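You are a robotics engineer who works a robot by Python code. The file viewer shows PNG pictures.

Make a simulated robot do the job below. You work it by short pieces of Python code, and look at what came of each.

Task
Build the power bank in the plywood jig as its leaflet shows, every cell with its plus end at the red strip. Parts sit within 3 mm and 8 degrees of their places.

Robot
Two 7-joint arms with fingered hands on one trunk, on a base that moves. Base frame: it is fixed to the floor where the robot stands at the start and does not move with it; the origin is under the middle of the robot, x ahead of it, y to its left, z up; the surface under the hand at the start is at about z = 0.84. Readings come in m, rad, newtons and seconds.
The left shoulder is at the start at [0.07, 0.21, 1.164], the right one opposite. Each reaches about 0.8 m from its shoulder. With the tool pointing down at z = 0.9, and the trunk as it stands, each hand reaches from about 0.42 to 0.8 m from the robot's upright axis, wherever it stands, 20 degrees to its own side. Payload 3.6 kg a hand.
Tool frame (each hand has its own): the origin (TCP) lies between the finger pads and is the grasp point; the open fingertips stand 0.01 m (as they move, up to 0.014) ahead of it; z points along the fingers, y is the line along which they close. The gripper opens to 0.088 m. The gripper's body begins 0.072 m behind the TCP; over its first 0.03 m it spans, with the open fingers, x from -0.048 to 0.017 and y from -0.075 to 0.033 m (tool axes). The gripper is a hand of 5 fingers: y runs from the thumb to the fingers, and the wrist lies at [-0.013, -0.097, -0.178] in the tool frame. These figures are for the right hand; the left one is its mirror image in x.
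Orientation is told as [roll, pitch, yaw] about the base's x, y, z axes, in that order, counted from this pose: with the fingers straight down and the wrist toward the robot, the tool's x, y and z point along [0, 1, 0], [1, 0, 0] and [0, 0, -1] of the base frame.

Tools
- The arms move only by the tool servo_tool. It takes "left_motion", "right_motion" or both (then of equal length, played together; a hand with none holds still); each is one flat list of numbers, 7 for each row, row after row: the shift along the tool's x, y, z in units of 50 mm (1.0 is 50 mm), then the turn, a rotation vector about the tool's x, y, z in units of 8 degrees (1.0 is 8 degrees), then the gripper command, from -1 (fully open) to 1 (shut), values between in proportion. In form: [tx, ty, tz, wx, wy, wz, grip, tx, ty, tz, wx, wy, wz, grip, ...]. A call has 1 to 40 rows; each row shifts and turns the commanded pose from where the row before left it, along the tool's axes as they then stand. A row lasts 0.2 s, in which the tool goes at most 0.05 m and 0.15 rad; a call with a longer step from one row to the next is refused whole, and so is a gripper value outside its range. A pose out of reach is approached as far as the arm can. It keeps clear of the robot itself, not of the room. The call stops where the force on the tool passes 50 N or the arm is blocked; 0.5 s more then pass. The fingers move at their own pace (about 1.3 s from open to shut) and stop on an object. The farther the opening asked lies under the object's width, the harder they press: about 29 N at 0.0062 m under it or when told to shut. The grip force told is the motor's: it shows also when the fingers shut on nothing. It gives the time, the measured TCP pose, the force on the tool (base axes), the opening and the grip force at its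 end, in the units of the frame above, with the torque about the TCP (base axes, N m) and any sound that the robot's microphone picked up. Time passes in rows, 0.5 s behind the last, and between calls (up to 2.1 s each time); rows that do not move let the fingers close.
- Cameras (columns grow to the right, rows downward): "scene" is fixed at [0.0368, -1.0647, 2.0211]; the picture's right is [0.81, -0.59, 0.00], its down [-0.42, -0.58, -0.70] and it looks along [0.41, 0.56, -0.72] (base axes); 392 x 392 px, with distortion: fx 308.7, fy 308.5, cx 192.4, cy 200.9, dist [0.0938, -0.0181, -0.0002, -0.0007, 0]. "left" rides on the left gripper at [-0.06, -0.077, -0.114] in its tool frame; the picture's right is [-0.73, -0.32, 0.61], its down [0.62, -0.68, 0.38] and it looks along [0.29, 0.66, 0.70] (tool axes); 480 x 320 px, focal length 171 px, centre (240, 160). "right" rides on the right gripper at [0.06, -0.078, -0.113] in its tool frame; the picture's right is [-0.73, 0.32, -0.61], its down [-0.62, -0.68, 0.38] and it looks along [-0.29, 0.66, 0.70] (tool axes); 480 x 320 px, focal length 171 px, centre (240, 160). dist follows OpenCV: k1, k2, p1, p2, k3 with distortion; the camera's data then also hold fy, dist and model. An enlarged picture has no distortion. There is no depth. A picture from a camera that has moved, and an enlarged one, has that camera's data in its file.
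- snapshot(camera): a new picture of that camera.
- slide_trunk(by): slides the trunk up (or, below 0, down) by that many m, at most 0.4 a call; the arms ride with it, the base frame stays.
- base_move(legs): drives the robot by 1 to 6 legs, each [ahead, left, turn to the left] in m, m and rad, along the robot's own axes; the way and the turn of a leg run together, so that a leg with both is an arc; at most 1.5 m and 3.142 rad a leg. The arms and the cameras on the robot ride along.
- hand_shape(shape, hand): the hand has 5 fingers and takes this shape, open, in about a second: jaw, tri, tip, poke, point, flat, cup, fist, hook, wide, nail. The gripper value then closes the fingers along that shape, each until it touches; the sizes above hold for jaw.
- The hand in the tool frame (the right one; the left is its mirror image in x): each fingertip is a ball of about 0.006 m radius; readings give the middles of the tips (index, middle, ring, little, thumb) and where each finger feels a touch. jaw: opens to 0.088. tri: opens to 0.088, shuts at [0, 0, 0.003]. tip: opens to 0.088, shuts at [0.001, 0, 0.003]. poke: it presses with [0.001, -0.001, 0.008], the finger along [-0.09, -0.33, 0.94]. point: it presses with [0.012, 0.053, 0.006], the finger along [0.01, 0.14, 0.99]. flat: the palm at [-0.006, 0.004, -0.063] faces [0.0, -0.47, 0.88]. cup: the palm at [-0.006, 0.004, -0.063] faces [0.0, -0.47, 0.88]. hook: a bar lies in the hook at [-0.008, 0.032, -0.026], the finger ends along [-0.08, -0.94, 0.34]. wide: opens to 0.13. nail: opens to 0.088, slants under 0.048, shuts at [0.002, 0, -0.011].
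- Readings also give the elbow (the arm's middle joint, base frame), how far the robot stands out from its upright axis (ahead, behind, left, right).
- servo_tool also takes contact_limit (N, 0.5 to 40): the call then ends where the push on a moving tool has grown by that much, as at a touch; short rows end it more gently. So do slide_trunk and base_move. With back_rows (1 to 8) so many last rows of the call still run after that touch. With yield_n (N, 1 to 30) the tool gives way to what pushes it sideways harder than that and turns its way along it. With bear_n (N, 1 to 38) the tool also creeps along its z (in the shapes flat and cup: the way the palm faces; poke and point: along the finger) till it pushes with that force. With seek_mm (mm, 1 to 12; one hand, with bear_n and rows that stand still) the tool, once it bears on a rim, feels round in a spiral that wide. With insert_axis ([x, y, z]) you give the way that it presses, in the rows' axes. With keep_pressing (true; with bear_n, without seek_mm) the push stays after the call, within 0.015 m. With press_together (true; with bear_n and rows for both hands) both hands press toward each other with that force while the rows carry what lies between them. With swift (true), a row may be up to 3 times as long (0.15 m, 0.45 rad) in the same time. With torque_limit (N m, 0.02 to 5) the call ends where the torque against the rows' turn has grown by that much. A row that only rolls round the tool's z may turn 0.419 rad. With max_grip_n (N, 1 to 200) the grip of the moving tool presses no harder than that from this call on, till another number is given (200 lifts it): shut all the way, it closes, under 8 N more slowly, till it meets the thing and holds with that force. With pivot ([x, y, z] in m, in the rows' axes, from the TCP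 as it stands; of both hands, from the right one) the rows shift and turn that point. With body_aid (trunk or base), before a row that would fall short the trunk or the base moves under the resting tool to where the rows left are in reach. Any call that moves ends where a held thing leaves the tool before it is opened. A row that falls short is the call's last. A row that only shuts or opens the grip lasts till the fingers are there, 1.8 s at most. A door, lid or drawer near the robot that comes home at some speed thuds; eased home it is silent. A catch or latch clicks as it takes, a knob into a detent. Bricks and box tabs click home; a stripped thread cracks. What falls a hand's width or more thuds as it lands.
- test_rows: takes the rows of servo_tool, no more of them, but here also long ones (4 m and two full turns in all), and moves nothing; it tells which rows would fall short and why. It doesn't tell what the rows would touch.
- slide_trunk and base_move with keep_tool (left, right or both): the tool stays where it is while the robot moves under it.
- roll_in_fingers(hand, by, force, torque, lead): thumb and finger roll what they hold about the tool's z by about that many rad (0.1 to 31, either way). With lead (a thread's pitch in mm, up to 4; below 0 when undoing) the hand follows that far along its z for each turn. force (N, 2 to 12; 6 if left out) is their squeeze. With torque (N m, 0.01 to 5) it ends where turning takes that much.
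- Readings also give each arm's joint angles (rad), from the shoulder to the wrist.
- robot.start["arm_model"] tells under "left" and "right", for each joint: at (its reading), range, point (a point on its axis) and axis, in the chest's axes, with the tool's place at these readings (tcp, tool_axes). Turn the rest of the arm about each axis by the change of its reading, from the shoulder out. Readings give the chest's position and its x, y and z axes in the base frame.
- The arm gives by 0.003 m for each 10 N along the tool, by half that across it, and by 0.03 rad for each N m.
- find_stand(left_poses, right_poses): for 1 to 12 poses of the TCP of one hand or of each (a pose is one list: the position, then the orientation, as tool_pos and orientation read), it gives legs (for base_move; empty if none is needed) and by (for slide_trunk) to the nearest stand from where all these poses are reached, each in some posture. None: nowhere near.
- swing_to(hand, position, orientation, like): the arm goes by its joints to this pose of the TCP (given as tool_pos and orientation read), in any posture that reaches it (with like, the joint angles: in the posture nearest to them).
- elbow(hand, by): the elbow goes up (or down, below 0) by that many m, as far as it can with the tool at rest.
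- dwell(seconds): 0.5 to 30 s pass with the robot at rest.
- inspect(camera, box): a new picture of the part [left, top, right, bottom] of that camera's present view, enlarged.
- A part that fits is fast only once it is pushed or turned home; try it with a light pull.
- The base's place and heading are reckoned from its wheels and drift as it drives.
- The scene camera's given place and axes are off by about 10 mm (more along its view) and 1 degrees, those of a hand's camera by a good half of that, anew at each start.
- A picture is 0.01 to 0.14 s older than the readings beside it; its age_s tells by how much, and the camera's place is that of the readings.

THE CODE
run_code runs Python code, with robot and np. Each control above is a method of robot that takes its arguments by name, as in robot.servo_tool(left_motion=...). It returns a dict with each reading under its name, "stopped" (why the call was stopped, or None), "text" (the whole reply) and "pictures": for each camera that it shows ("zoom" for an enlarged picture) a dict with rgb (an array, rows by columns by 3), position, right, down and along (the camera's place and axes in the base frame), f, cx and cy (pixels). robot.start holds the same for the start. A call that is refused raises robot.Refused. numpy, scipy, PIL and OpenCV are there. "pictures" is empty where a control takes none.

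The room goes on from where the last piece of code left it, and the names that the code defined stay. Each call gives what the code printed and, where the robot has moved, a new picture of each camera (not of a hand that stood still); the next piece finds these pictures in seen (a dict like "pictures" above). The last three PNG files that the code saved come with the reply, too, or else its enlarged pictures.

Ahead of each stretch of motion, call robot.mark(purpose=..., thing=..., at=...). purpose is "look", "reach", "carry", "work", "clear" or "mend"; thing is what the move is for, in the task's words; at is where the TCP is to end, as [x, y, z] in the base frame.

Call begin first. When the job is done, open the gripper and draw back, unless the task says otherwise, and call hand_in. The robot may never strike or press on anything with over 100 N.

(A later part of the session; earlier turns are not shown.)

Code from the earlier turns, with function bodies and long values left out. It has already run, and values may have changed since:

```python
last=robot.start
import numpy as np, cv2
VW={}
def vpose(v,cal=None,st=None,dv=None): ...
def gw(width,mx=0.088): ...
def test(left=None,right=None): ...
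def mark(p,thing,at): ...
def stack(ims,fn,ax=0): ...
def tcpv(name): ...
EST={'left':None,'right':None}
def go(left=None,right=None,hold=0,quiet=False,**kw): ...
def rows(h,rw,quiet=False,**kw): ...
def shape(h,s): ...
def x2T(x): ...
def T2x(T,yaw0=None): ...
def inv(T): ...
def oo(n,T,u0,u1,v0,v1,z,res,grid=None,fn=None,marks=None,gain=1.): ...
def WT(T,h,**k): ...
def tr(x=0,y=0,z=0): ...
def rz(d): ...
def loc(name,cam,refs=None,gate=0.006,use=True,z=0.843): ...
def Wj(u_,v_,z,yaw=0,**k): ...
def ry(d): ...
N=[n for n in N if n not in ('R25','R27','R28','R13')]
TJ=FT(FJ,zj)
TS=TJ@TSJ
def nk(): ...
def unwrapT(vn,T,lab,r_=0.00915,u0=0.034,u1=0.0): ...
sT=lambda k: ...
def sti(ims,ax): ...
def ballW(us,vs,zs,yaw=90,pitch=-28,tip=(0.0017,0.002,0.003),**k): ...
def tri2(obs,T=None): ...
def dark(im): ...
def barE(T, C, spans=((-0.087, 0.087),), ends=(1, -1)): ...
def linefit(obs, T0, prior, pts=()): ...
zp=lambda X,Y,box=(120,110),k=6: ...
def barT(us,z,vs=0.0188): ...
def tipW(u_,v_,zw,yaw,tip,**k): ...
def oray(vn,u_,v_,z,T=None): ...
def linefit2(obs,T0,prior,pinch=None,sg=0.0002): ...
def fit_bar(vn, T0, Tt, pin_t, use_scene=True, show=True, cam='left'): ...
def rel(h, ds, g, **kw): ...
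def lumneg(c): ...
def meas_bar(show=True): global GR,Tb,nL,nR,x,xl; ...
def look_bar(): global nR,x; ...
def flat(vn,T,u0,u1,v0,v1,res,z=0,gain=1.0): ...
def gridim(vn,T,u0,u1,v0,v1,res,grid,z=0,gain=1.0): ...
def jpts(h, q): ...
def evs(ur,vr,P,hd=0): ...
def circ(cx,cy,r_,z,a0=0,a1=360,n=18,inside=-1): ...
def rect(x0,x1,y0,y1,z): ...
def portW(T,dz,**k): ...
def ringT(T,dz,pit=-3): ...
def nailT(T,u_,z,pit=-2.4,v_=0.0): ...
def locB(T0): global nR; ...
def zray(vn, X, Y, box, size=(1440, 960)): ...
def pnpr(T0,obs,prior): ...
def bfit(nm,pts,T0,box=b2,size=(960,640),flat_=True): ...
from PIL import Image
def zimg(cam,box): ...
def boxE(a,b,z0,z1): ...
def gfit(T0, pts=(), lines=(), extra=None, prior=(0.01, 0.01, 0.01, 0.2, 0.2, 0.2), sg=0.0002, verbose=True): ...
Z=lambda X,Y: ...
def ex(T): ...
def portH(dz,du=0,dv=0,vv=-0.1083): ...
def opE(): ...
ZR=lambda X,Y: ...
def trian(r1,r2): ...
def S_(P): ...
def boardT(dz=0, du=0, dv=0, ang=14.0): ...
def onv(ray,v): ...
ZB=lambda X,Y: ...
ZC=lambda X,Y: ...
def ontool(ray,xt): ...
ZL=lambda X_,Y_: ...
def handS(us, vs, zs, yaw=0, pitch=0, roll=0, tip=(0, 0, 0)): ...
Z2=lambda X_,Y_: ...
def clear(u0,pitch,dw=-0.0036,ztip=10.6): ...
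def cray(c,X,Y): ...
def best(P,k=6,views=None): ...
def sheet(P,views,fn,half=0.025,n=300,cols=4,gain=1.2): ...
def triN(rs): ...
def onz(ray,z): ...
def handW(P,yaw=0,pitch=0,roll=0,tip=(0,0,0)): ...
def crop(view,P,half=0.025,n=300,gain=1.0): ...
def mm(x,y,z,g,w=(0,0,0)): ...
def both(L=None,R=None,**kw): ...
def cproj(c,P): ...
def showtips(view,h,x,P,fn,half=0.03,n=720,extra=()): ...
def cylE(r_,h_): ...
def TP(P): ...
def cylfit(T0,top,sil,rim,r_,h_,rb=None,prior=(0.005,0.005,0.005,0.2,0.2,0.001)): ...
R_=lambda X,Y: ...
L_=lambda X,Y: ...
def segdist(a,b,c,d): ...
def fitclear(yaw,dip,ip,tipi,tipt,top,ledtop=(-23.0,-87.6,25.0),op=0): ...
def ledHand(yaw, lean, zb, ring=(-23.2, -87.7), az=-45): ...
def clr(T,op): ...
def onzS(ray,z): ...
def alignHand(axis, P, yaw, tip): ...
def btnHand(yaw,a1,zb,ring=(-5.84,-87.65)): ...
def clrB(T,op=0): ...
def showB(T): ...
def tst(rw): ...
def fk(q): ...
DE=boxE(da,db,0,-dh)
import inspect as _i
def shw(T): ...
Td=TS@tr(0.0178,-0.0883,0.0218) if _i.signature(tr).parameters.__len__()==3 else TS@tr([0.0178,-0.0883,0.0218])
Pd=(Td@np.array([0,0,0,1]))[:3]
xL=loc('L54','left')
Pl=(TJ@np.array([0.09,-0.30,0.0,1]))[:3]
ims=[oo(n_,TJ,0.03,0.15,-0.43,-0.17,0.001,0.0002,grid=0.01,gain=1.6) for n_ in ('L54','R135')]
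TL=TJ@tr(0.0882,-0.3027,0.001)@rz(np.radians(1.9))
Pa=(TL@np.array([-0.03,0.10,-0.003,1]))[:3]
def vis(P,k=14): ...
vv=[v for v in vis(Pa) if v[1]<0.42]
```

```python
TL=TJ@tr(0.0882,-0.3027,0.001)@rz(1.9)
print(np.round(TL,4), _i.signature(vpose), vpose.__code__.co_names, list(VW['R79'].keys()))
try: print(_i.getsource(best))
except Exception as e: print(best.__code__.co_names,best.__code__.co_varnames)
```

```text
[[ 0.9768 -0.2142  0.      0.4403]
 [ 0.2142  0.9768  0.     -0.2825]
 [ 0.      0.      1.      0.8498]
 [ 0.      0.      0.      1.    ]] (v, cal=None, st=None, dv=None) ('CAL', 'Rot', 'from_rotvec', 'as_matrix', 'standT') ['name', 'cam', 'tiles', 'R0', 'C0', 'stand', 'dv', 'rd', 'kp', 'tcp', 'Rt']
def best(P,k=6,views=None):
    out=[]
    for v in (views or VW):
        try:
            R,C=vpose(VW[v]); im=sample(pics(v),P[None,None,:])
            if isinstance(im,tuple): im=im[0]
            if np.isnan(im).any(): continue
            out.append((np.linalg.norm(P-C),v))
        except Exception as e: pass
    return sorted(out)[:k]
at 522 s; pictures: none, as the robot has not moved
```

```python
def vis(P,dmax=0.45):
    out=[]
    for d_,n_ in best(P,400):
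        R,C=vpose(VW[n_]); d=P-C
        if d_<dmax: out.append((round(np.degrees(np.arcsin(-d[2]/np.linalg.norm(d)))),round(float(d_),2),n_))
    return sorted(out)
Pa=(TL@np.array([-0.035,0.105,-0.003,1]))[:3]
print(vis(Pa)[:60])
Pb=(TL@np.array([0.035,-0.105,-0.003,1]))[:3]
print(vis(Pb)[:30])
sheet(Pa,['L39','L42','L44','L45','R99','R121','R131','R135'],'a.png',0.022,360,4,1.8)
sheet(Pb,['L19','L20','L21','R98','L18','R68'],'b.png',0.03,360,3,1.8)
```

```text
[(24, 0.35, 'R20'), (25, 0.35, 'R17'), (25, 0.35, 'R18'), (25, 0.35, 'R19'), (26, 0.31, 'R10'), (26, 0.31, 'R9'), (26, 0.33, 'R74'), (26, 0.33, 'R75'), (26, 0.35, 'R15'), (26, 0.35, 'R16'), (27, 0.31, 'R8'), (27, 0.32, 'R76'), (27, 0.32, 'R77'), (27, 0.34, 'R73'), (27, 0.42, 'L26'), (27, 0.42, 'L27'), (27, 0.43, 'L28'), (28, 0.35, 'R14'), (29, 0.25, 'L15'), (29, 0.25, 'L25'), (29, 0.35, 'R39'), (31, 0.25, 'L24'), (31, 0.25, 'R104'), (32, 0.25, 'L42'), (33, 0.25, 'L41'), (33, 0.28, 'L11'), (33, 0.38, 'L33'), (33, 0.38, 'L34'), (33, 0.38, 'L35'), (33, 0.38, 'L36'), (33, 0.38, 'L37'), (33, 0.38, 'L38'), (34, 0.26, 'L23'), (34, 0.27, 'L9'), (34, 0.28, 'L10'), (34, 0.29, 'R49'), (34, 0.37, 'L46'), (35, 0.23, 'L45'), (35, 0.25, 'L40'), (35, 0.26, 'L43'), (35, 0.27, 'L44'), (35, 0.36, 'L47'), (35, 0.36, 'L48'), (35, 0.36, 'L49'), (35, 0.36, 'L50'), (35, 0.36, 'L51'), (35, 0.36, 'L52'), (35, 0.36, 'L53'), (35, 0.36, 'L54'), (36, 0.29, 'R48'), (38, 0.23, 'R118'), (38, 0.23, 'R119'), (38, 0.25, 'R131'), (38, 0.25, 'R132'), (38, 0.25, 'R133'), (38, 0.25, 'R134'), (38, 0.25, 'R135'), (39, 0.23, 'R110'), (39, 0.23, 'R111'), (39, 0.23, 'R112')]
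[(16, 0.45, 'L25'), (18, 0.42, 'L45'), (18, 0.44, 'L41'), (18, 0.44, 'L42'), (19, 0.44, 'L40'), (19, 0.44, 'L43'), (20, 0.44, 'R131'), (20, 0.44, 'R132'), (20, 0.44, 'R133'), (20, 0.44, 'R134'), (20, 0.44, 'R135'), (20, 0.45, 'L44'), (21, 0.44, 'R101'), (21, 0.44, 'R102'), (21, 0.44, 'R103'), (21, 0.44, 'R130'), (22, 0.44, 'L39'), (22, 0.44, 'R100'), (27, 0.44, 'R21'), (32, 0.36, 'R99'), (32, 0.4, 'R78'), (33, 0.34, 'R121'), (33, 0.34, 'R122'), (33, 0.34, 'R123'), (40, 0.16, 'R71'), (41, 0.16, 'L21'), (42, 0.18, 'L19'), (43, 0.35, 'R79'), (44, 0.17, 'R69'), (44, 0.31, 'L18')]
at 522 s; pictures: a.png, b.png
```

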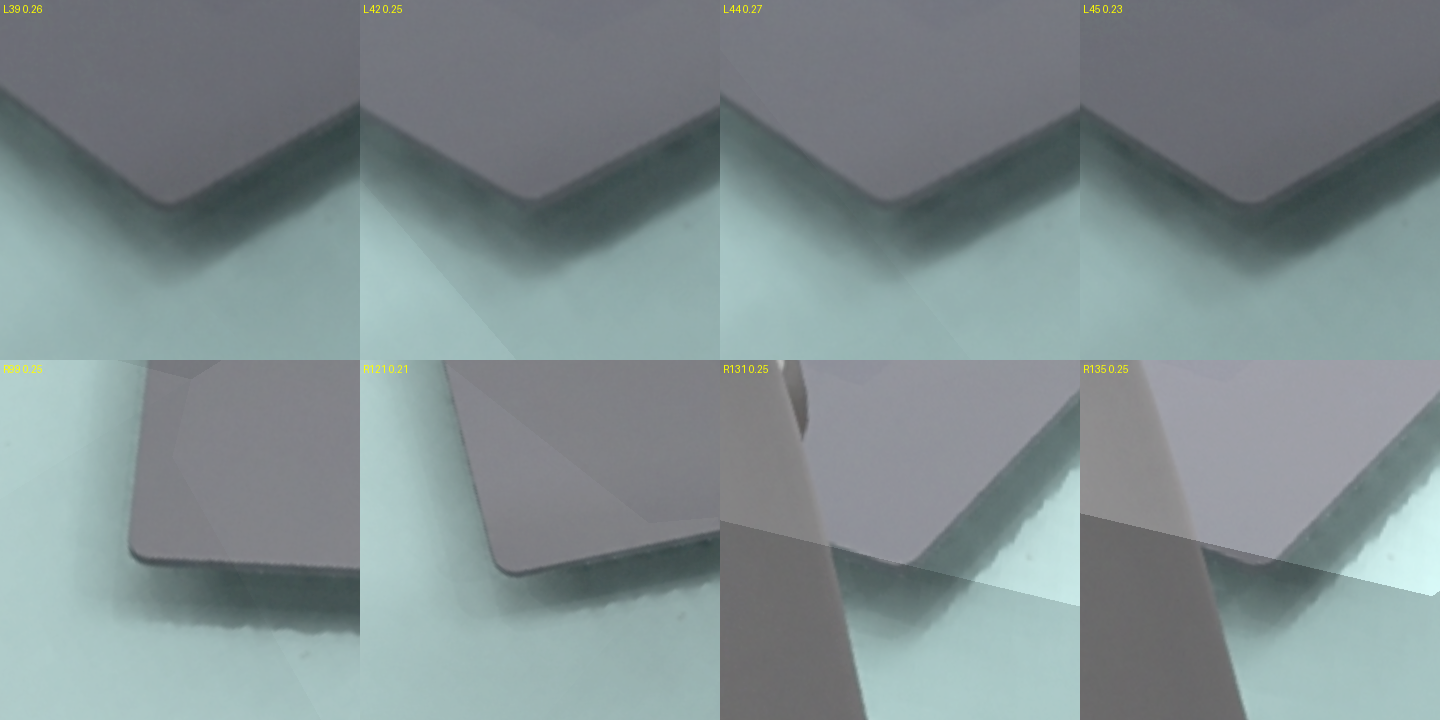

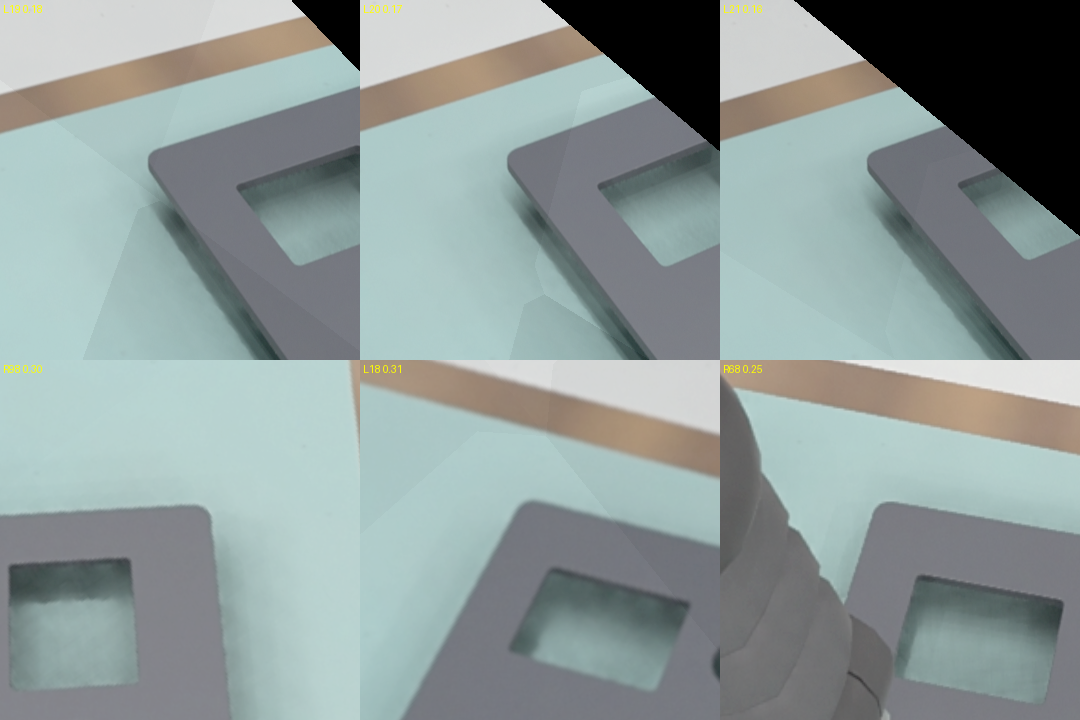

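```python
TLf=TJ@tr(0.28,0,-0.009)@ry(-60)
Pq=(TLf@np.array([0.12,-0.05,0,1]))[:3]
print(best(Pq,30))
for i,n_ in enumerate(['R121','R79','R135']):
    im=oo(n_,TLf,0.0,0.33,-0.27,0.17,0.0,0.00035,gain=1.0)
    (Image.fromarray(im) if isinstance(im,np.ndarray) else im).save('abc'[i]+'.png')
```

```text
[(np.float64(0.21985857223773714), 'R107'), (np.float64(0.22007484200359712), 'R108'), (np.float64(0.2209403920005918), 'R13'), (np.float64(0.22268981400080012), 'R106'), (np.float64(0.23131590734344679), 'R12'), (np.float64(0.24470743360124994), 'R105'), (np.float64(0.28060506342948816), 'R50'), (np.float64(0.2899956586920776), 'R54'), (np.float64(0.2914513904740515), 'R53'), (np.float64(0.3055752668125171), 'R57'), (np.float64(0.30565948868867077), 'R56'), (np.float64(0.3932500230143228), 'R11'), (np.float64(0.395918411776668), 'R78'), (np.float64(0.40221419239211775), 'R132'), (np.float64(0.40265180841129977), 'R131'), (np.float64(0.40271131125308157), 'R130'), (np.float64(0.4028362815338561), 'R21'), (np.float64(0.40334545665649263), 'R135'), (np.float64(0.40358852534944745), 'R133'), (np.float64(0.4036977707142092), 'R134'), (np.float64(0.4102005762100737), 'L12'), (np.float64(0.4118004420181132), 'L9'), (np.float64(0.4195635987608862), 'R104'), (np.float64(0.4199397478472898), 'R7'), (np.float64(0.422429085690236), 'R113'), (np.float64(0.42407550734529664), 'R10'), (np.float64(0.4264760248730666), 'R9'), (np.float64(0.4265203779513603), 'R8'), (np.float64(0.43057708323347593), 'L45'), (np.float64(0.43225896384607776), 'R79')]
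at 522 s; pictures: a.png, b.png, c.png
```

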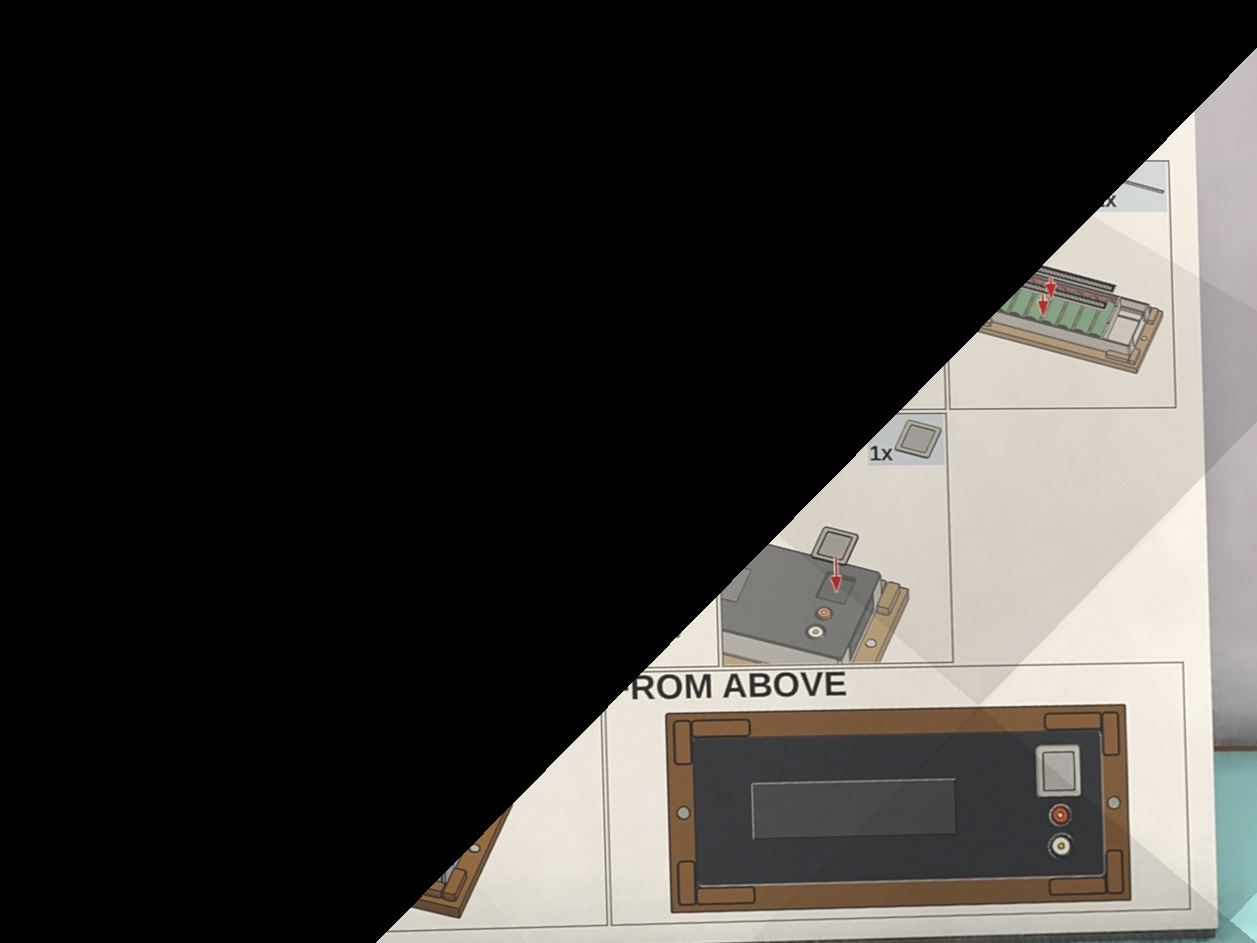

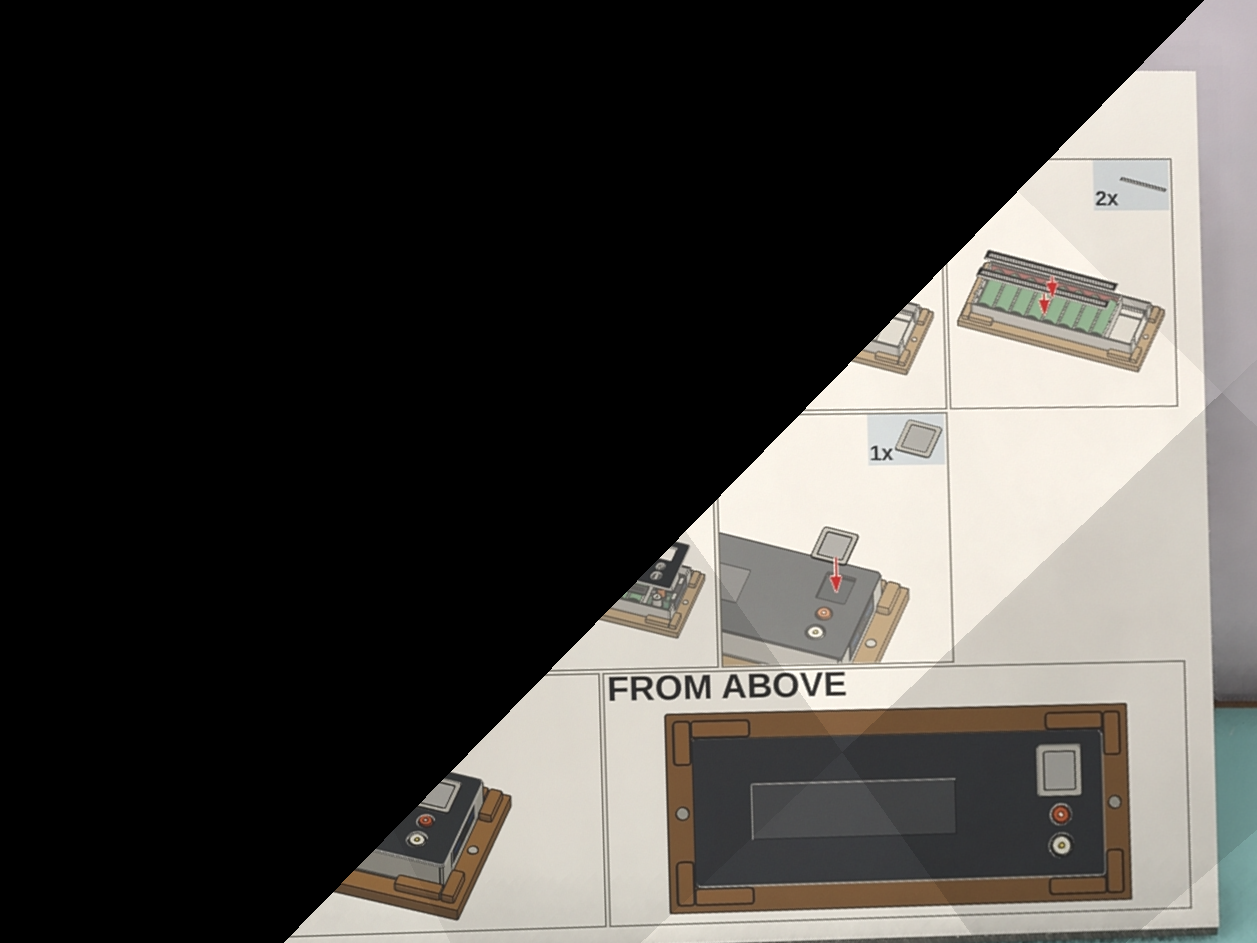

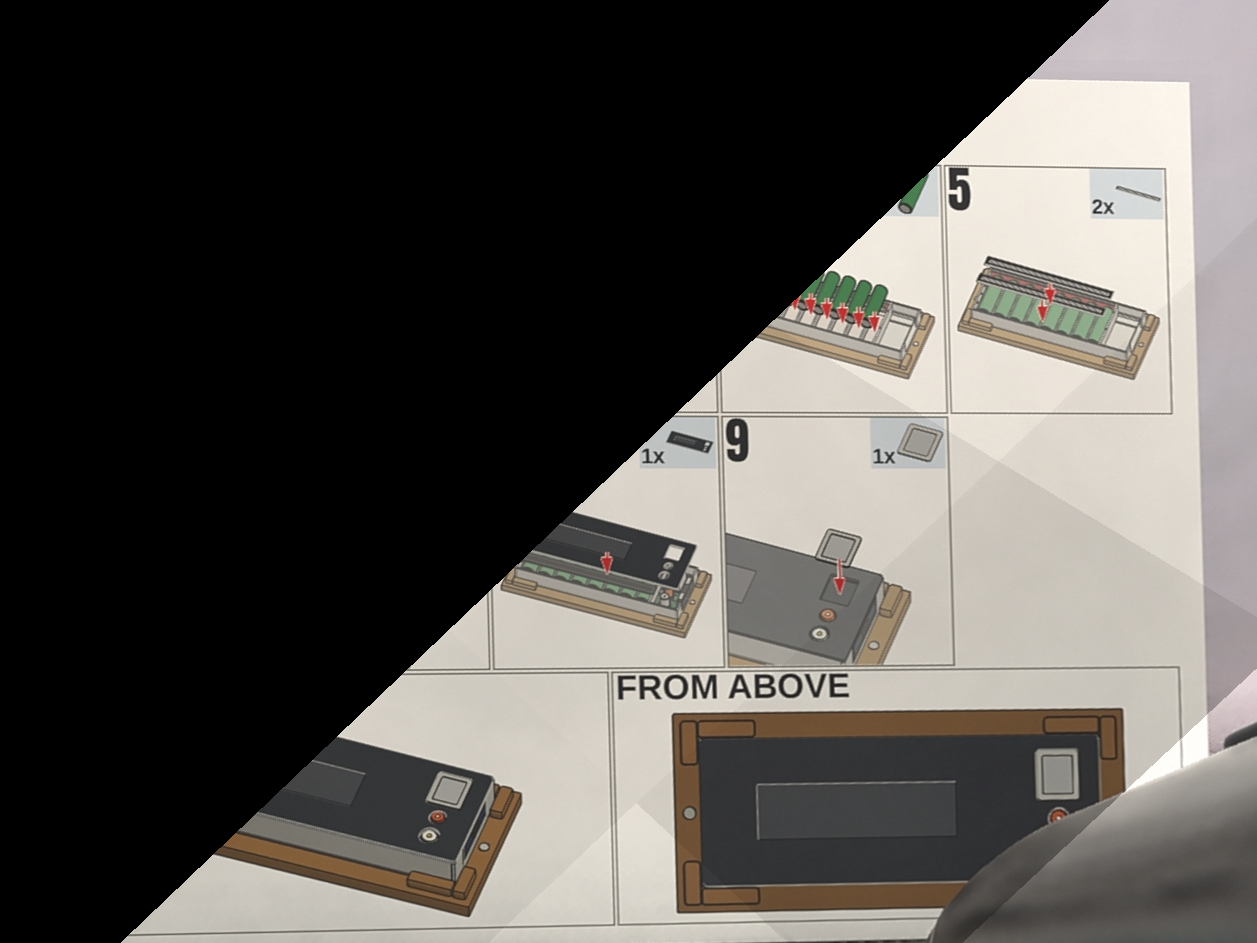

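```python
nR='R%d'%nk(); xR=loc(nR,'right')
EST['right']=xR.copy(); EST['left']=xL.copy()
uvR=(inv(TJ)@np.r_[xR[:3],1])[:2]; uvL=(inv(TJ)@np.r_[xL[:3],1])[:2]; print(uvR,uvL,xL)
Pg=(inv(TJ)@TL@np.array([0,0.008,0,1]))[:3]; print(Pg)
QR=[Wj(uvR[0],uvR[1],0.900,1,g=1,v=0.012,b=0.008),Wj(0.035,-0.14,0.908,1,g=0,v=0.035,b=0.02),Wj(Pg[0],Pg[1],0.882,1.9,g=-1,v=0.035)]
QL=[Wj(0.015,0.15,0.942,-57,g=gw(0.012),v=0.025,b=0.02),Wj(0.01,0.175,0.922,-60,g=gw(0.012),v=0.015)]
test(left=QL,right=QR)
print(evs(-0.448,-0.0075,[('right','pick',Pg[0],Pg[1],0.85,1.9,0),('right','place',0,0.008,0.873,0,0),('right','hover',0,0.008,0.90,0,0),('left','w',0.01,0.175,0.922,-60,0)],0))
```

```text
R136 tracks (201, 2650) dv [-0.13  1.36 -0.98  0.56  3.59  0.33]
  view-cmd mm/deg [-0.36 -0.6  -0.51  0.13  0.26 -0.09]  view-read [-0.36 -0.6  -0.51  0.13  0.26 -0.09]
[ 0.0134 -0.0878] [0.0257 0.0506] [ 0.3147  0.0536  0.9459  0.0154 -0.0088 -0.6768]
[ 0.0879 -0.2947  0.001 ]
rows 10 every row is in reach
left fingertips at the last pose, as now bent (base frame): [[0.277, 0.175, 0.919], [0.273, 0.19, 0.962], [0.281, 0.202, 0.968], [0.288, 0.21, 0.973], [0.261, 0.193, 0.92]]
right fingertips at the last pose, as now bent (base frame): [[0.457, -0.252, 0.878], [0.453, -0.262, 0.928], [0.454, -0.276, 0.934], [0.456, -0.286, 0.938], [0.45, -0.256, 0.879]]
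Traceback (most recent call last):
  File "code184", line 6, in evs
    m=mdl(h,c*du+s*dv,-s*du+c*dv,z,yaw-hd,pit,rol)
  File "code41", line 8, in mdl
    return max((ik2(h,P,R,q,22,0.25) for q in sd),key=lambda a:a[1])
  File "code41", line 8, in <genexpr>
    return max((ik2(h,P,R,q,22,0.25) for q in sd),key=lambda a:a[1])
                ~~~^^^^^^^^^^^^^^^^^
  File "code20", line 9, in ik2
    pp,RR,pts,axs=fk(h,q)
                  ~~^^^^^
TypeError: fk() takes 1 positional argument but 2 were given
at 522 s; pictures: scene, 5729_zoom.png, 5730_zoom.png, 5731_zoom.png
```

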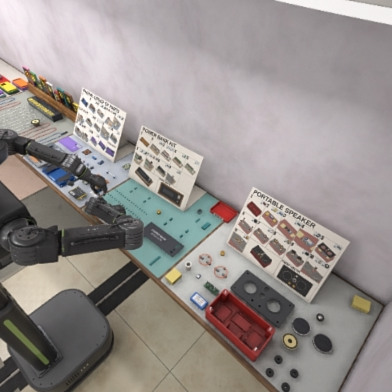

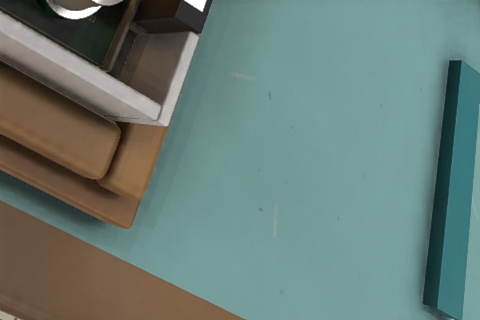

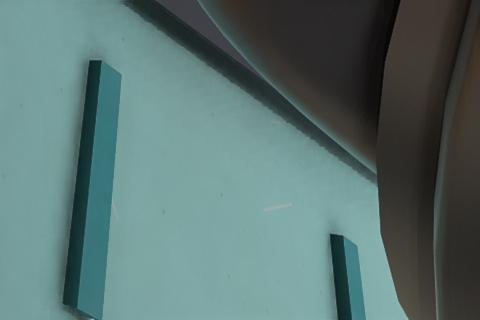

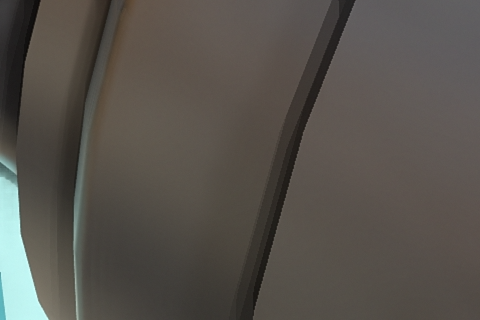

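```python
mark('reach','lid',(TL@np.array([0,0.008,0.0005,1]))[:3])
go(left=QL,right=QR,max_grip_n=8)
shape('right','jaw')
nR='R%d'%nk(); xR=loc(nR,'right'); xL=loc('L55','left')
print(nR,(inv(TL)@np.r_[xR[:3],1])[:3]*1e3, np.degrees(xR[3:]))
print(last['right_fingertips'],last['right_joint angles'])
LE=boxE(0.040,0.111,-0.0015,0)
cR=showtips(nR,'right',xR,(TL@np.array([0,0.008,0.0,1]))[:3],'a.png',0.11,900,extra=[(TL,LE)])
a=oo('L55',TS,-0.05,0.05,-0.125,0.125,0.0228,0.0002,grid=0.01,gain=1.3); (Image.fromarray(a) if isinstance(a,np.ndarray) else a).save('b.png')
```

```text
stopped: None | t 525.1 ["left joints allow a turn about the tool's z of: [2.618, -1.222]", "right joints allow a turn about the tool's z of: [2.094, -0.349]"]
  left [0.276  0.1702 0.9223] [  0.29   0.34 -49.4 ] F [0.5, -0.1, 0.4] T [0.06, -0.01, 0.0] w 0.0121 gf 0.0 mrg 0.59 
  right [ 0.4389 -0.2758  0.8802] [-0.4  -0.23 12.53] F [-0.7, -0.1, -0.1] T [-0.01, -0.02, -0.01] w 0.0822 gf 0.1 mrg 0.58 
  err mm/deg left [-0.6  -2.87  0.3   0.29  0.34  0.13]
  err mm/deg right [ 0.27 -1.15 -1.8  -0.4  -0.23  0.16]
R137 tracks (64, 362) dv [ 0.87 -1.57 -0.43 -2.35 -2.29 -2.61]
  view-cmd mm/deg [ 0.88 -2.15 -2.44 -0.57 -0.28 -0.05]  view-read [ 0.63 -0.8  -0.54 -0.05 -0.17 -0.22]
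L55 tracks (171, 752) dv [ 1.45 -0.09  0.64  0.62 -4.03 -4.05]
  view-cmd mm/deg [-0.36 -0.98 -0.08  0.17  0.2  -0.07]  view-read [ 0.25  2.09 -0.48 -0.   -0.14 -0.2 ]
R137 [ 0.4026  5.712  29.7642] [-0.5651 -0.2812 12.3161]
[[0.0056, 0.0508, 0.0021], [-0.0102, 0.0466, 0.0032], [-0.0228, 0.0459, 0.0019], [-0.0368, 0.0382, -0.0122], [0.0006, -0.0508, 0.0009]] [1.415, 1.014, -1.923, 1.838, 0.639, -0.829, 1.253]
at 530 s; pictures: scene, right, left, a.png, b.png
```

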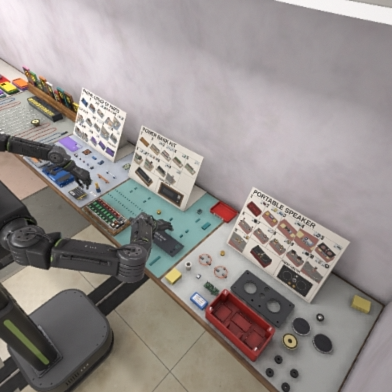

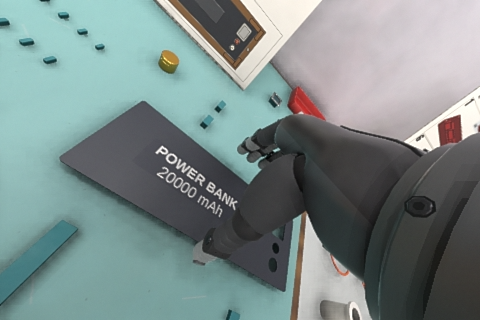

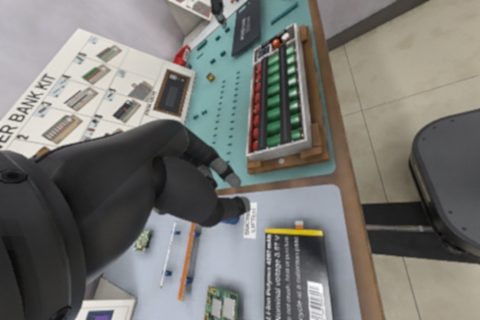

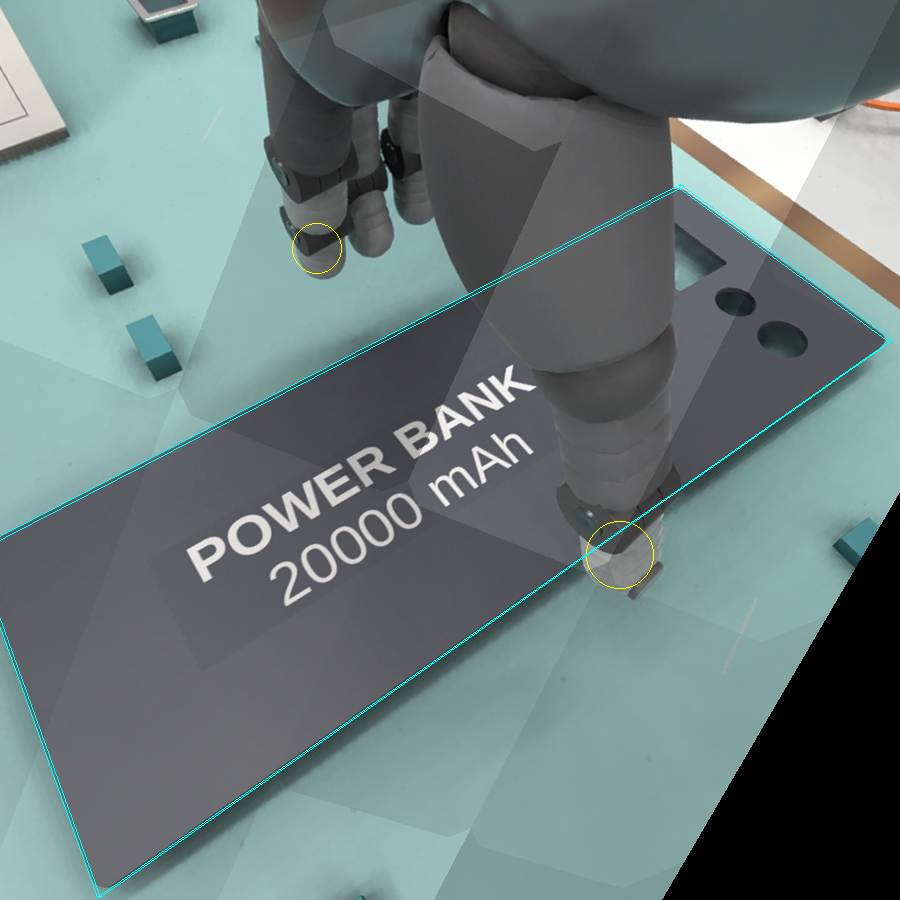

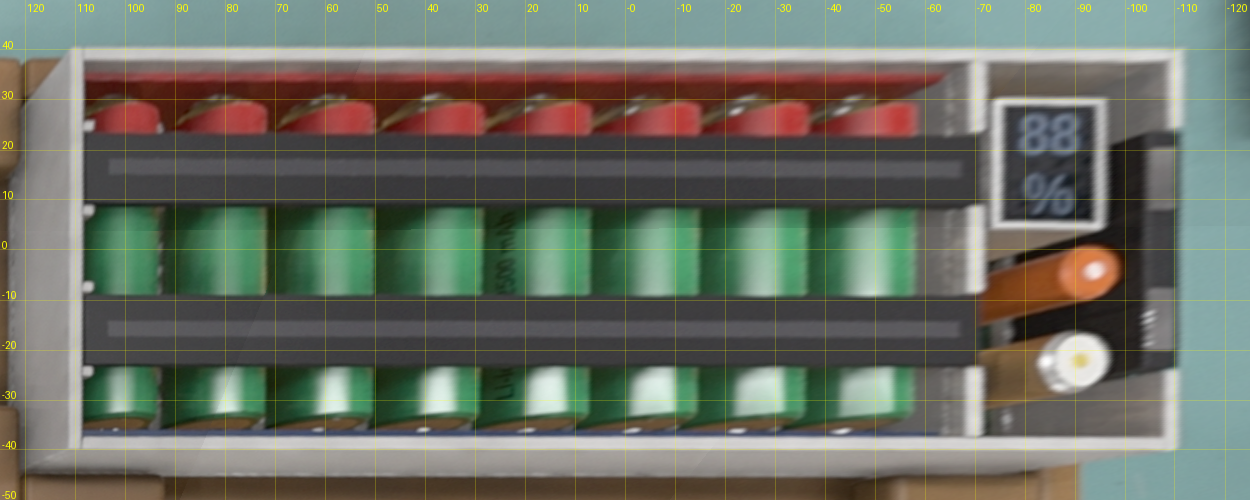

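```python
r=robot.snapshot(camera='right'); print(r.get('right_fingertips'), r.get('right_width'), r.get('time_s'))
a=oo(nR,TL,-0.06,0.06,-0.125,0.125,0.0,0.0002,grid=0.01,gain=1.5); (Image.fromarray(a) if isinstance(a,np.ndarray) else a).save('b.png')
cR=showtips(nR,'right',xR,(x2T(xR)@np.array([-0.01,0.045,0.0,1]))[:3],'a.png',0.03,600)
```

```text
None None None
at 532 s; pictures: b.png, a.png
```

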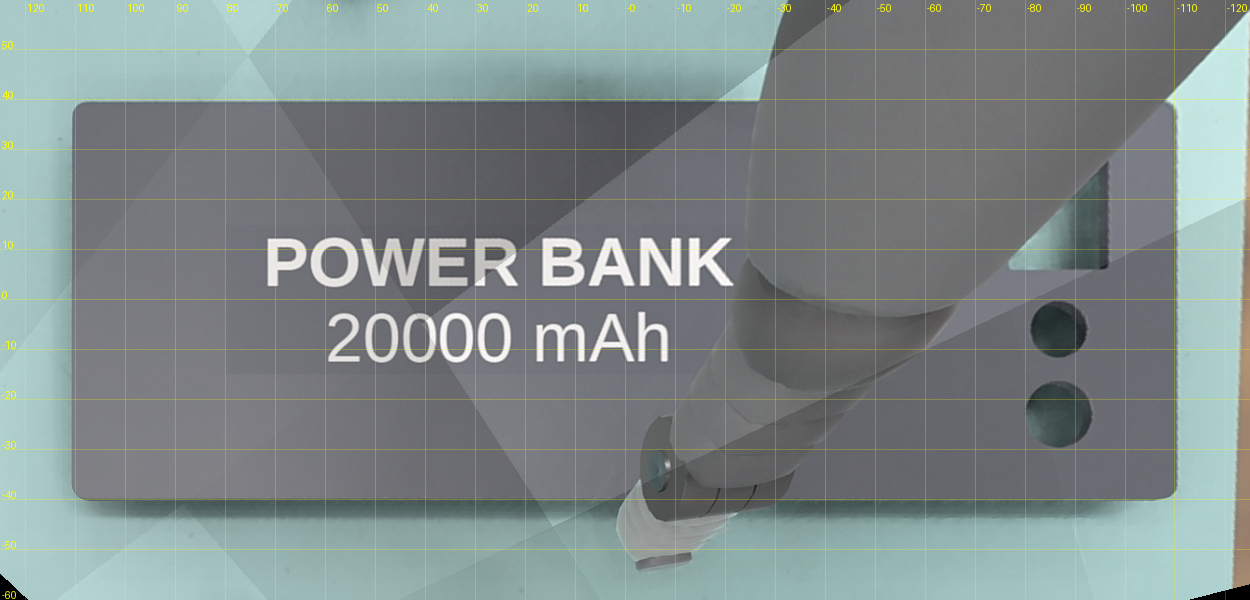

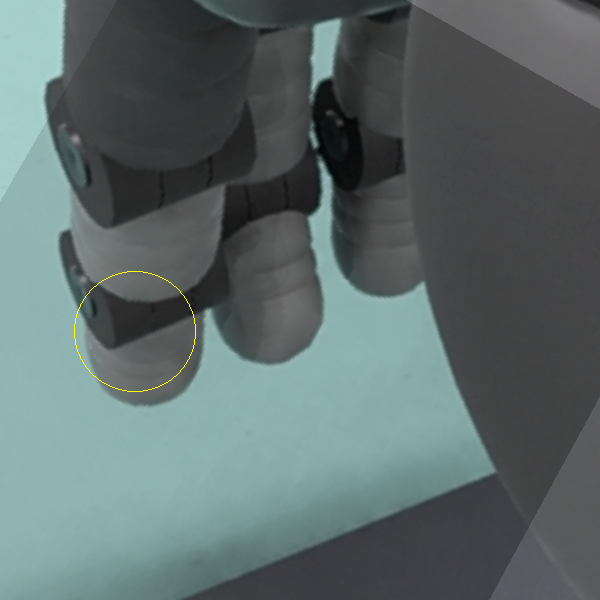

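```python
EST['right']=xR.copy()
Tg=handW((TL@np.array([0.0006,0.008,0.0008,1]))[:3],1.9)
Tg1=handW((TL@np.array([0.0008,0.008,0.013,1]))[:3],1.9)
print(T2x(Tg))
go(right=[WT(Tg1,'right',g=-1,v=0.01,b=0.002),WT(Tg,'right',g=-1,v=0.005)],contact_limit=3)
nR='R%d'%nk(); xR=loc(nR,'right')
print(nR,(inv(TL)@np.r_[xR[:3],1])[:3]*1e3, np.degrees(xR[3:]))
print([np.round((inv(TL)@x2T(xR)@np.r_[t,1])[:3]*1e3,1).tolist() for t in last['right_fingertips']])
cR=showtips(nR,'right',xR,(TL@np.array([0,0.008,0.0,1]))[:3],'a.png',0.07,900,extra=[(TL,LE)])
```

```text
[ 0.4392 -0.2745  0.8506  0.      0.      0.2159]
stopped: None | t 536.3 ["right joints allow a turn about the tool's z of: [2.269, -0.349]"]
  right [ 0.44   -0.2708  0.8533] [ 0.06 -0.06 13.05] F [0.0, 0.1, 0.2] T [-0.01, -0.01, 0.01] w 0.0803 gf 0.1 mrg 0.60 
  err mm/deg right [ 0.81  3.67  2.7   0.06 -0.06  0.68]
R138 tracks (52, 369) dv [-0.22 -0.96 -0.78 -0.94 -0.08 -4.96]
  view-cmd mm/deg [ 2.    2.82  1.46 -0.01 -0.1   0.48]  view-read [ 1.18 -0.85 -1.25 -0.07 -0.05 -0.2 ]
R138 [ 3.1545 10.3306  2.2571] [-0.014  -0.1039 12.8475]
[[53.9, 16.4, 0.2], [53.0, 1.8, -0.8], [52.8, -12.2, 2.3], [50.4, -25.0, 18.6], [-47.6, 10.5, 1.3]]
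at 538 s; pictures: scene, right, a.png
```

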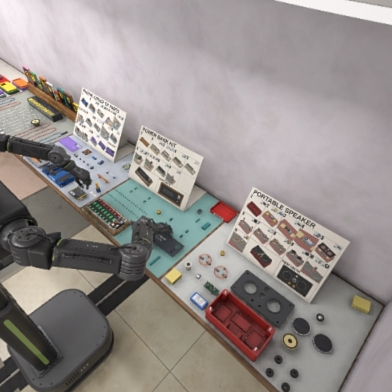

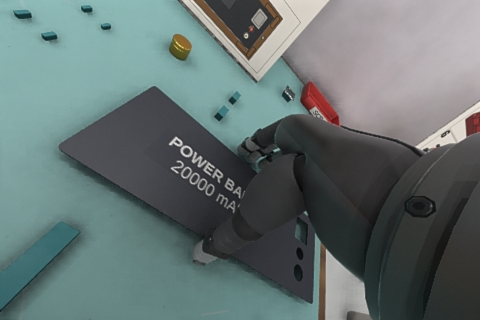

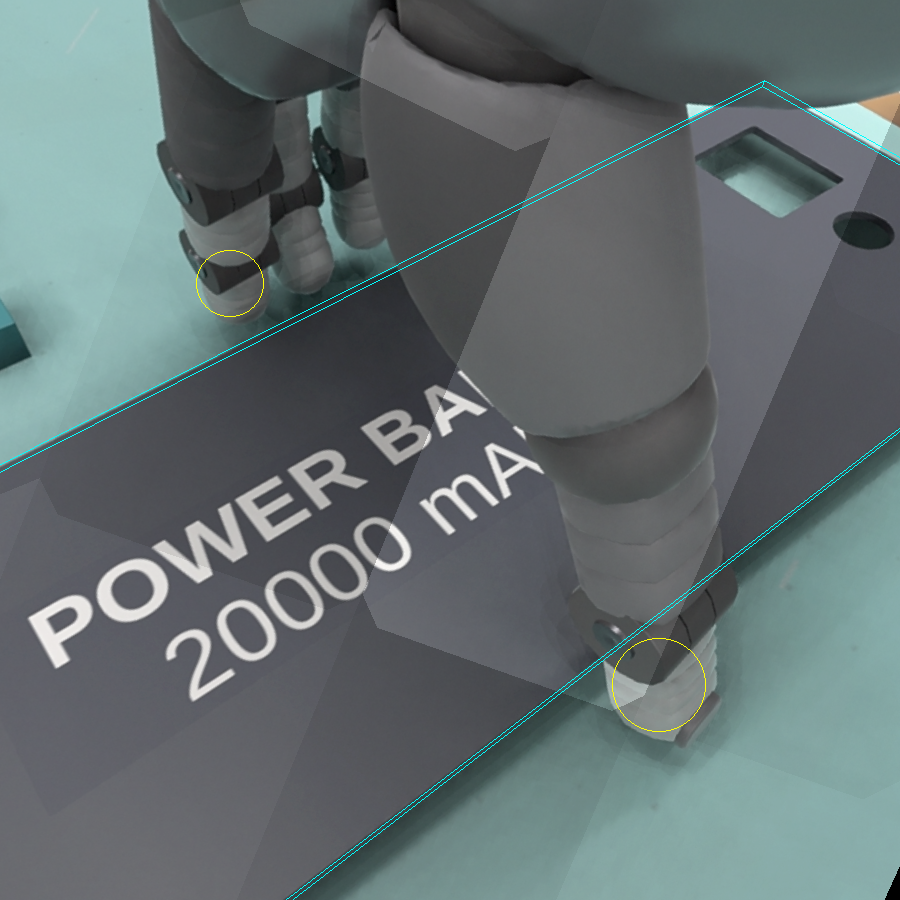

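```python
r1=mm(-1.5,-2.6,1.7,-1); r1[5]=0.45/8
rows('right',[r1,mm(0,0,0,-1)],contact_limit=3)
rows('right',[mm(0,0,0,1)],max_grip_n=8)
nR='R%d'%nk(); xR=loc(nR,'right')
print(nR,(inv(TL)@np.r_[xR[:3],1])[:3]*1e3, np.degrees(xR[3:]))
print([np.round((inv(TL)@x2T(xR)@np.r_[t,1])[:3]*1e3,1).tolist() for t in last['right_fingertips']])
cR=showtips(nR,'right',xR,(TL@np.array([0,0.008,0.0,1]))[:3],'a.png',0.07,900,extra=[(TL,LE)])
a=oo(nR,TL,-0.06,0.06,-0.125,0.125,0.0,0.0002,grid=0.01,gain=1.5); (Image.fromarray(a) if isinstance(a,np.ndarray) else a).save('b.png')
```

```text
stopped: None | t 540.6 ["right joints allow a turn about the tool's z of: [2.269, -0.349]"]
  right [ 0.4371 -0.2725  0.8511] [ 0.17  0.11 12.42] F [-0.6, -0.4, 0.2] T [0.01, -0.04, -0.01] w 0.0803 gf 0.1 mrg 0.61 
stopped: None | t 541.8 ['right_mean force: [-0.19, -0.19, 0.07]', 'right_touch: [[0.0049, 0.0411, -0.0004], [-0.0086, 0.0408, 0.0005], [-0.0231, 0.0409, -0.0003], -, [-0.0004, -0.0391, 0.0005]]', "right joints allow a turn about the tool's z of: [2.269, -0.349]"]
  right [ 0.4374 -0.2723  0.8514] [ 0.17  0.06 12.42] F [0.7, 0.0, -0.1] T [0.01, 0.01, 0.01] w 0.0743 gf 8.1 mrg 0.61 
R139 tracks (57, 428) dv [ 1.03 -0.72 -0.78 -1.36 -0.18  1.41]
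  view-cmd mm/deg [ 1.   -1.79 -1.06  0.06 -0.06 -0.08]  view-read [ 1.   -1.79 -1.06  0.06 -0.06 -0.08]
R139 [-0.1559  8.5765  0.5391] [ 0.234  -0.0069 12.3431]
[[44.6, 13.4, -2.4], [45.8, -0.2, -3.8], [45.3, -14.5, 0.4], [39.4, -26.6, 12.2], [-44.2, 9.1, -1.4]]
at 542 s; pictures: scene, right, a.png, b.png
```

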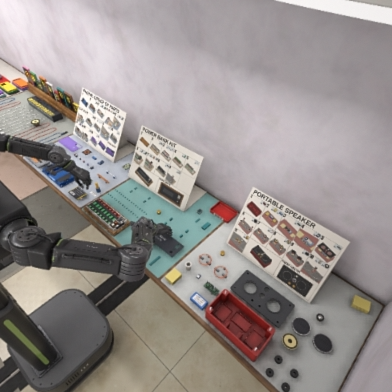

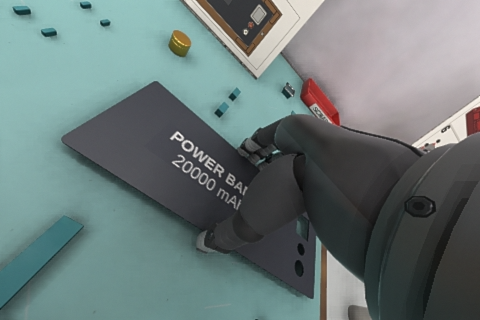

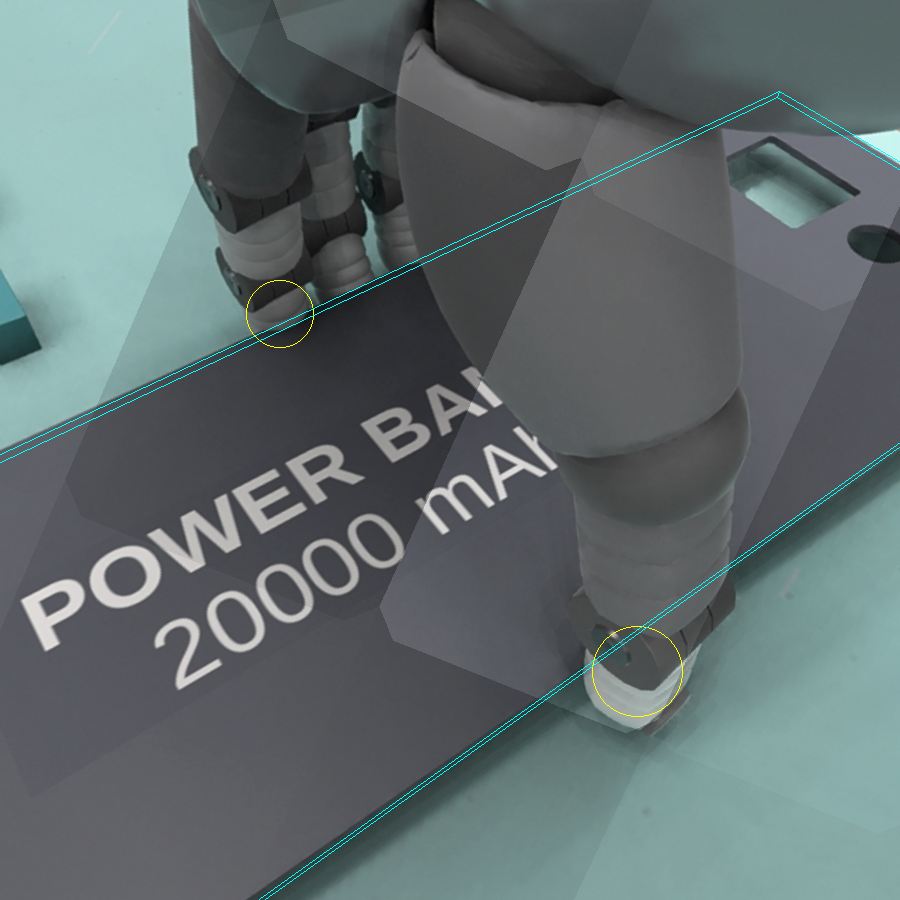

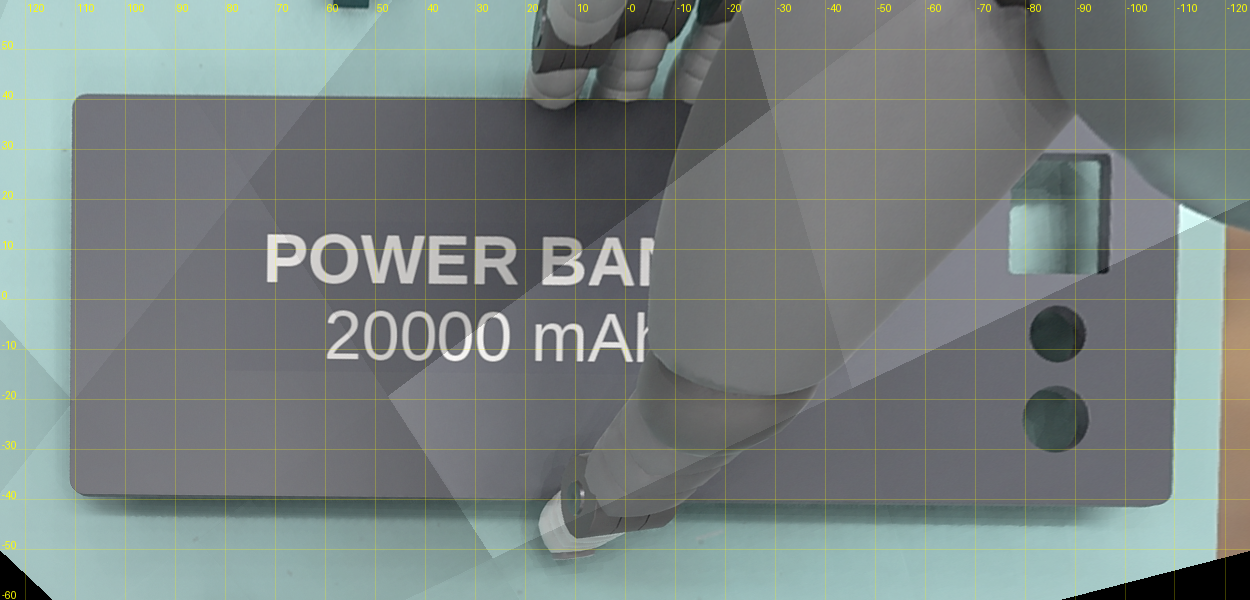

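```python
TLg=TL@tr(0.0001,0.0006,0)@rz(-0.65)
TH_l=inv(x2T(xR))@TLg
EST['right']=xR.copy()
def hl(us,vs,zs,yaw=0): return TS@tr(us,vs,zs)@rz(yaw)@inv(TH_l)
T0_=x2T(xR).copy(); T1_=T0_.copy(); T1_[2,3]+=0.016
T2_=T0_.copy(); T2_[2,3]+=0.05; T2_[:3,3]+=TJ[:3,:3]@np.array([-0.004,0.012,0])
T3_=hl(0.005,-0.025,0.053); T4_=hl(0,-0.0008,0.038)
Q=[WT(T1_,'right',g=1,v=0.006,b=0.004),WT(T2_,'right',g=1,v=0.015,b=0.015),WT(T3_,'right',g=1,v=0.028,b=0.015),WT(T4_,'right',g=1,v=0.01)]
r=test(right=Q)
if 'every row is in reach' in str(r):
    mark('carry','lid',hl(0,-0.0008,0.0245)[:3,3])
    go(right=Q,hold=2)
    nR='R%d'%nk(); xR=loc(nR,'right'); xL=loc('L56','left')
    Tl=x2T(xR)@TH_l; shw(Tl)
    print(last['right_fingertips'],last['right_joint angles'])
    cR=showtips(nR,'right',xR,(Tl@np.array([0,0.02,0.0,1]))[:3],'a.png',0.12,1000,extra=[(Tl,LE)])
    cLf=showtips('L56','left',xL,(Tl@np.array([0,0.03,-0.005,1]))[:3],'b.png',0.10,1000,extra=[(Tl,LE)])
else: print(r)
```

```text
rows 20 every row is in reach
right fingertips at the last pose, as now bent (base frame): [[0.34, 0.034, 0.883], [0.343, 0.021, 0.882], [0.346, 0.007, 0.886], [0.344, -0.007, 0.898], [0.255, 0.009, 0.885]]
stopped: None | t 547.3 ['right_mean force: [0.12, 0.13, -0.54]', 'right_touch: [[0.0051, 0.0412, 0.0006], [-0.0089, 0.0408, 0.001], [-0.0224, 0.0406, 0.0003], -, [0.0, -0.0388, 0.0012]]', "right joints allow a turn about the tool's z of: [1.745, -1.396]"]
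  right [0.2963 0.0083 0.8854] [ 0.46  0.8  11.33] F [0.3, 0.6, -0.2] T [0.01, -0.01, 0.03] w 0.0722 gf 8.3 mrg 0.11 
  err mm/deg right [-0.69  1.98 -0.81  0.23  0.45  0.24]
R140 tracks (85, 1082) dv [ 0.9   0.29  0.67 -0.46  2.33 -3.62]
  view-cmd mm/deg [ 0.32  2.03 -1.04  0.16  0.62  0.01]  view-read [ 1.02  0.05 -0.23 -0.06  0.17 -0.23]
L56 tracks (106, 450) dv [ 1.1   1.06  0.23 -0.22 -2.01 -3.97]
  view-cmd mm/deg [-0.74 -0.62  0.34  0.07  0.62  0.08]  view-read [ 0.35  1.92 -0.26  0.01 -0.01 -0.22]
shell mm [ 0.69  1.14 36.94] rpy [0.15 0.62 0.01]
[[0.0059, 0.0442, 0.0028], [-0.0085, 0.0447, 0.0028], [-0.0231, 0.0455, 0.0001], [-0.0351, 0.0396, -0.0118], [0.0005, -0.044, 0.0019]] [1.504, 0.124, -2.089, 1.824, 0.714, -1.307, 1.997]
at 547 s; pictures: scene, right, a.png, b.png
```

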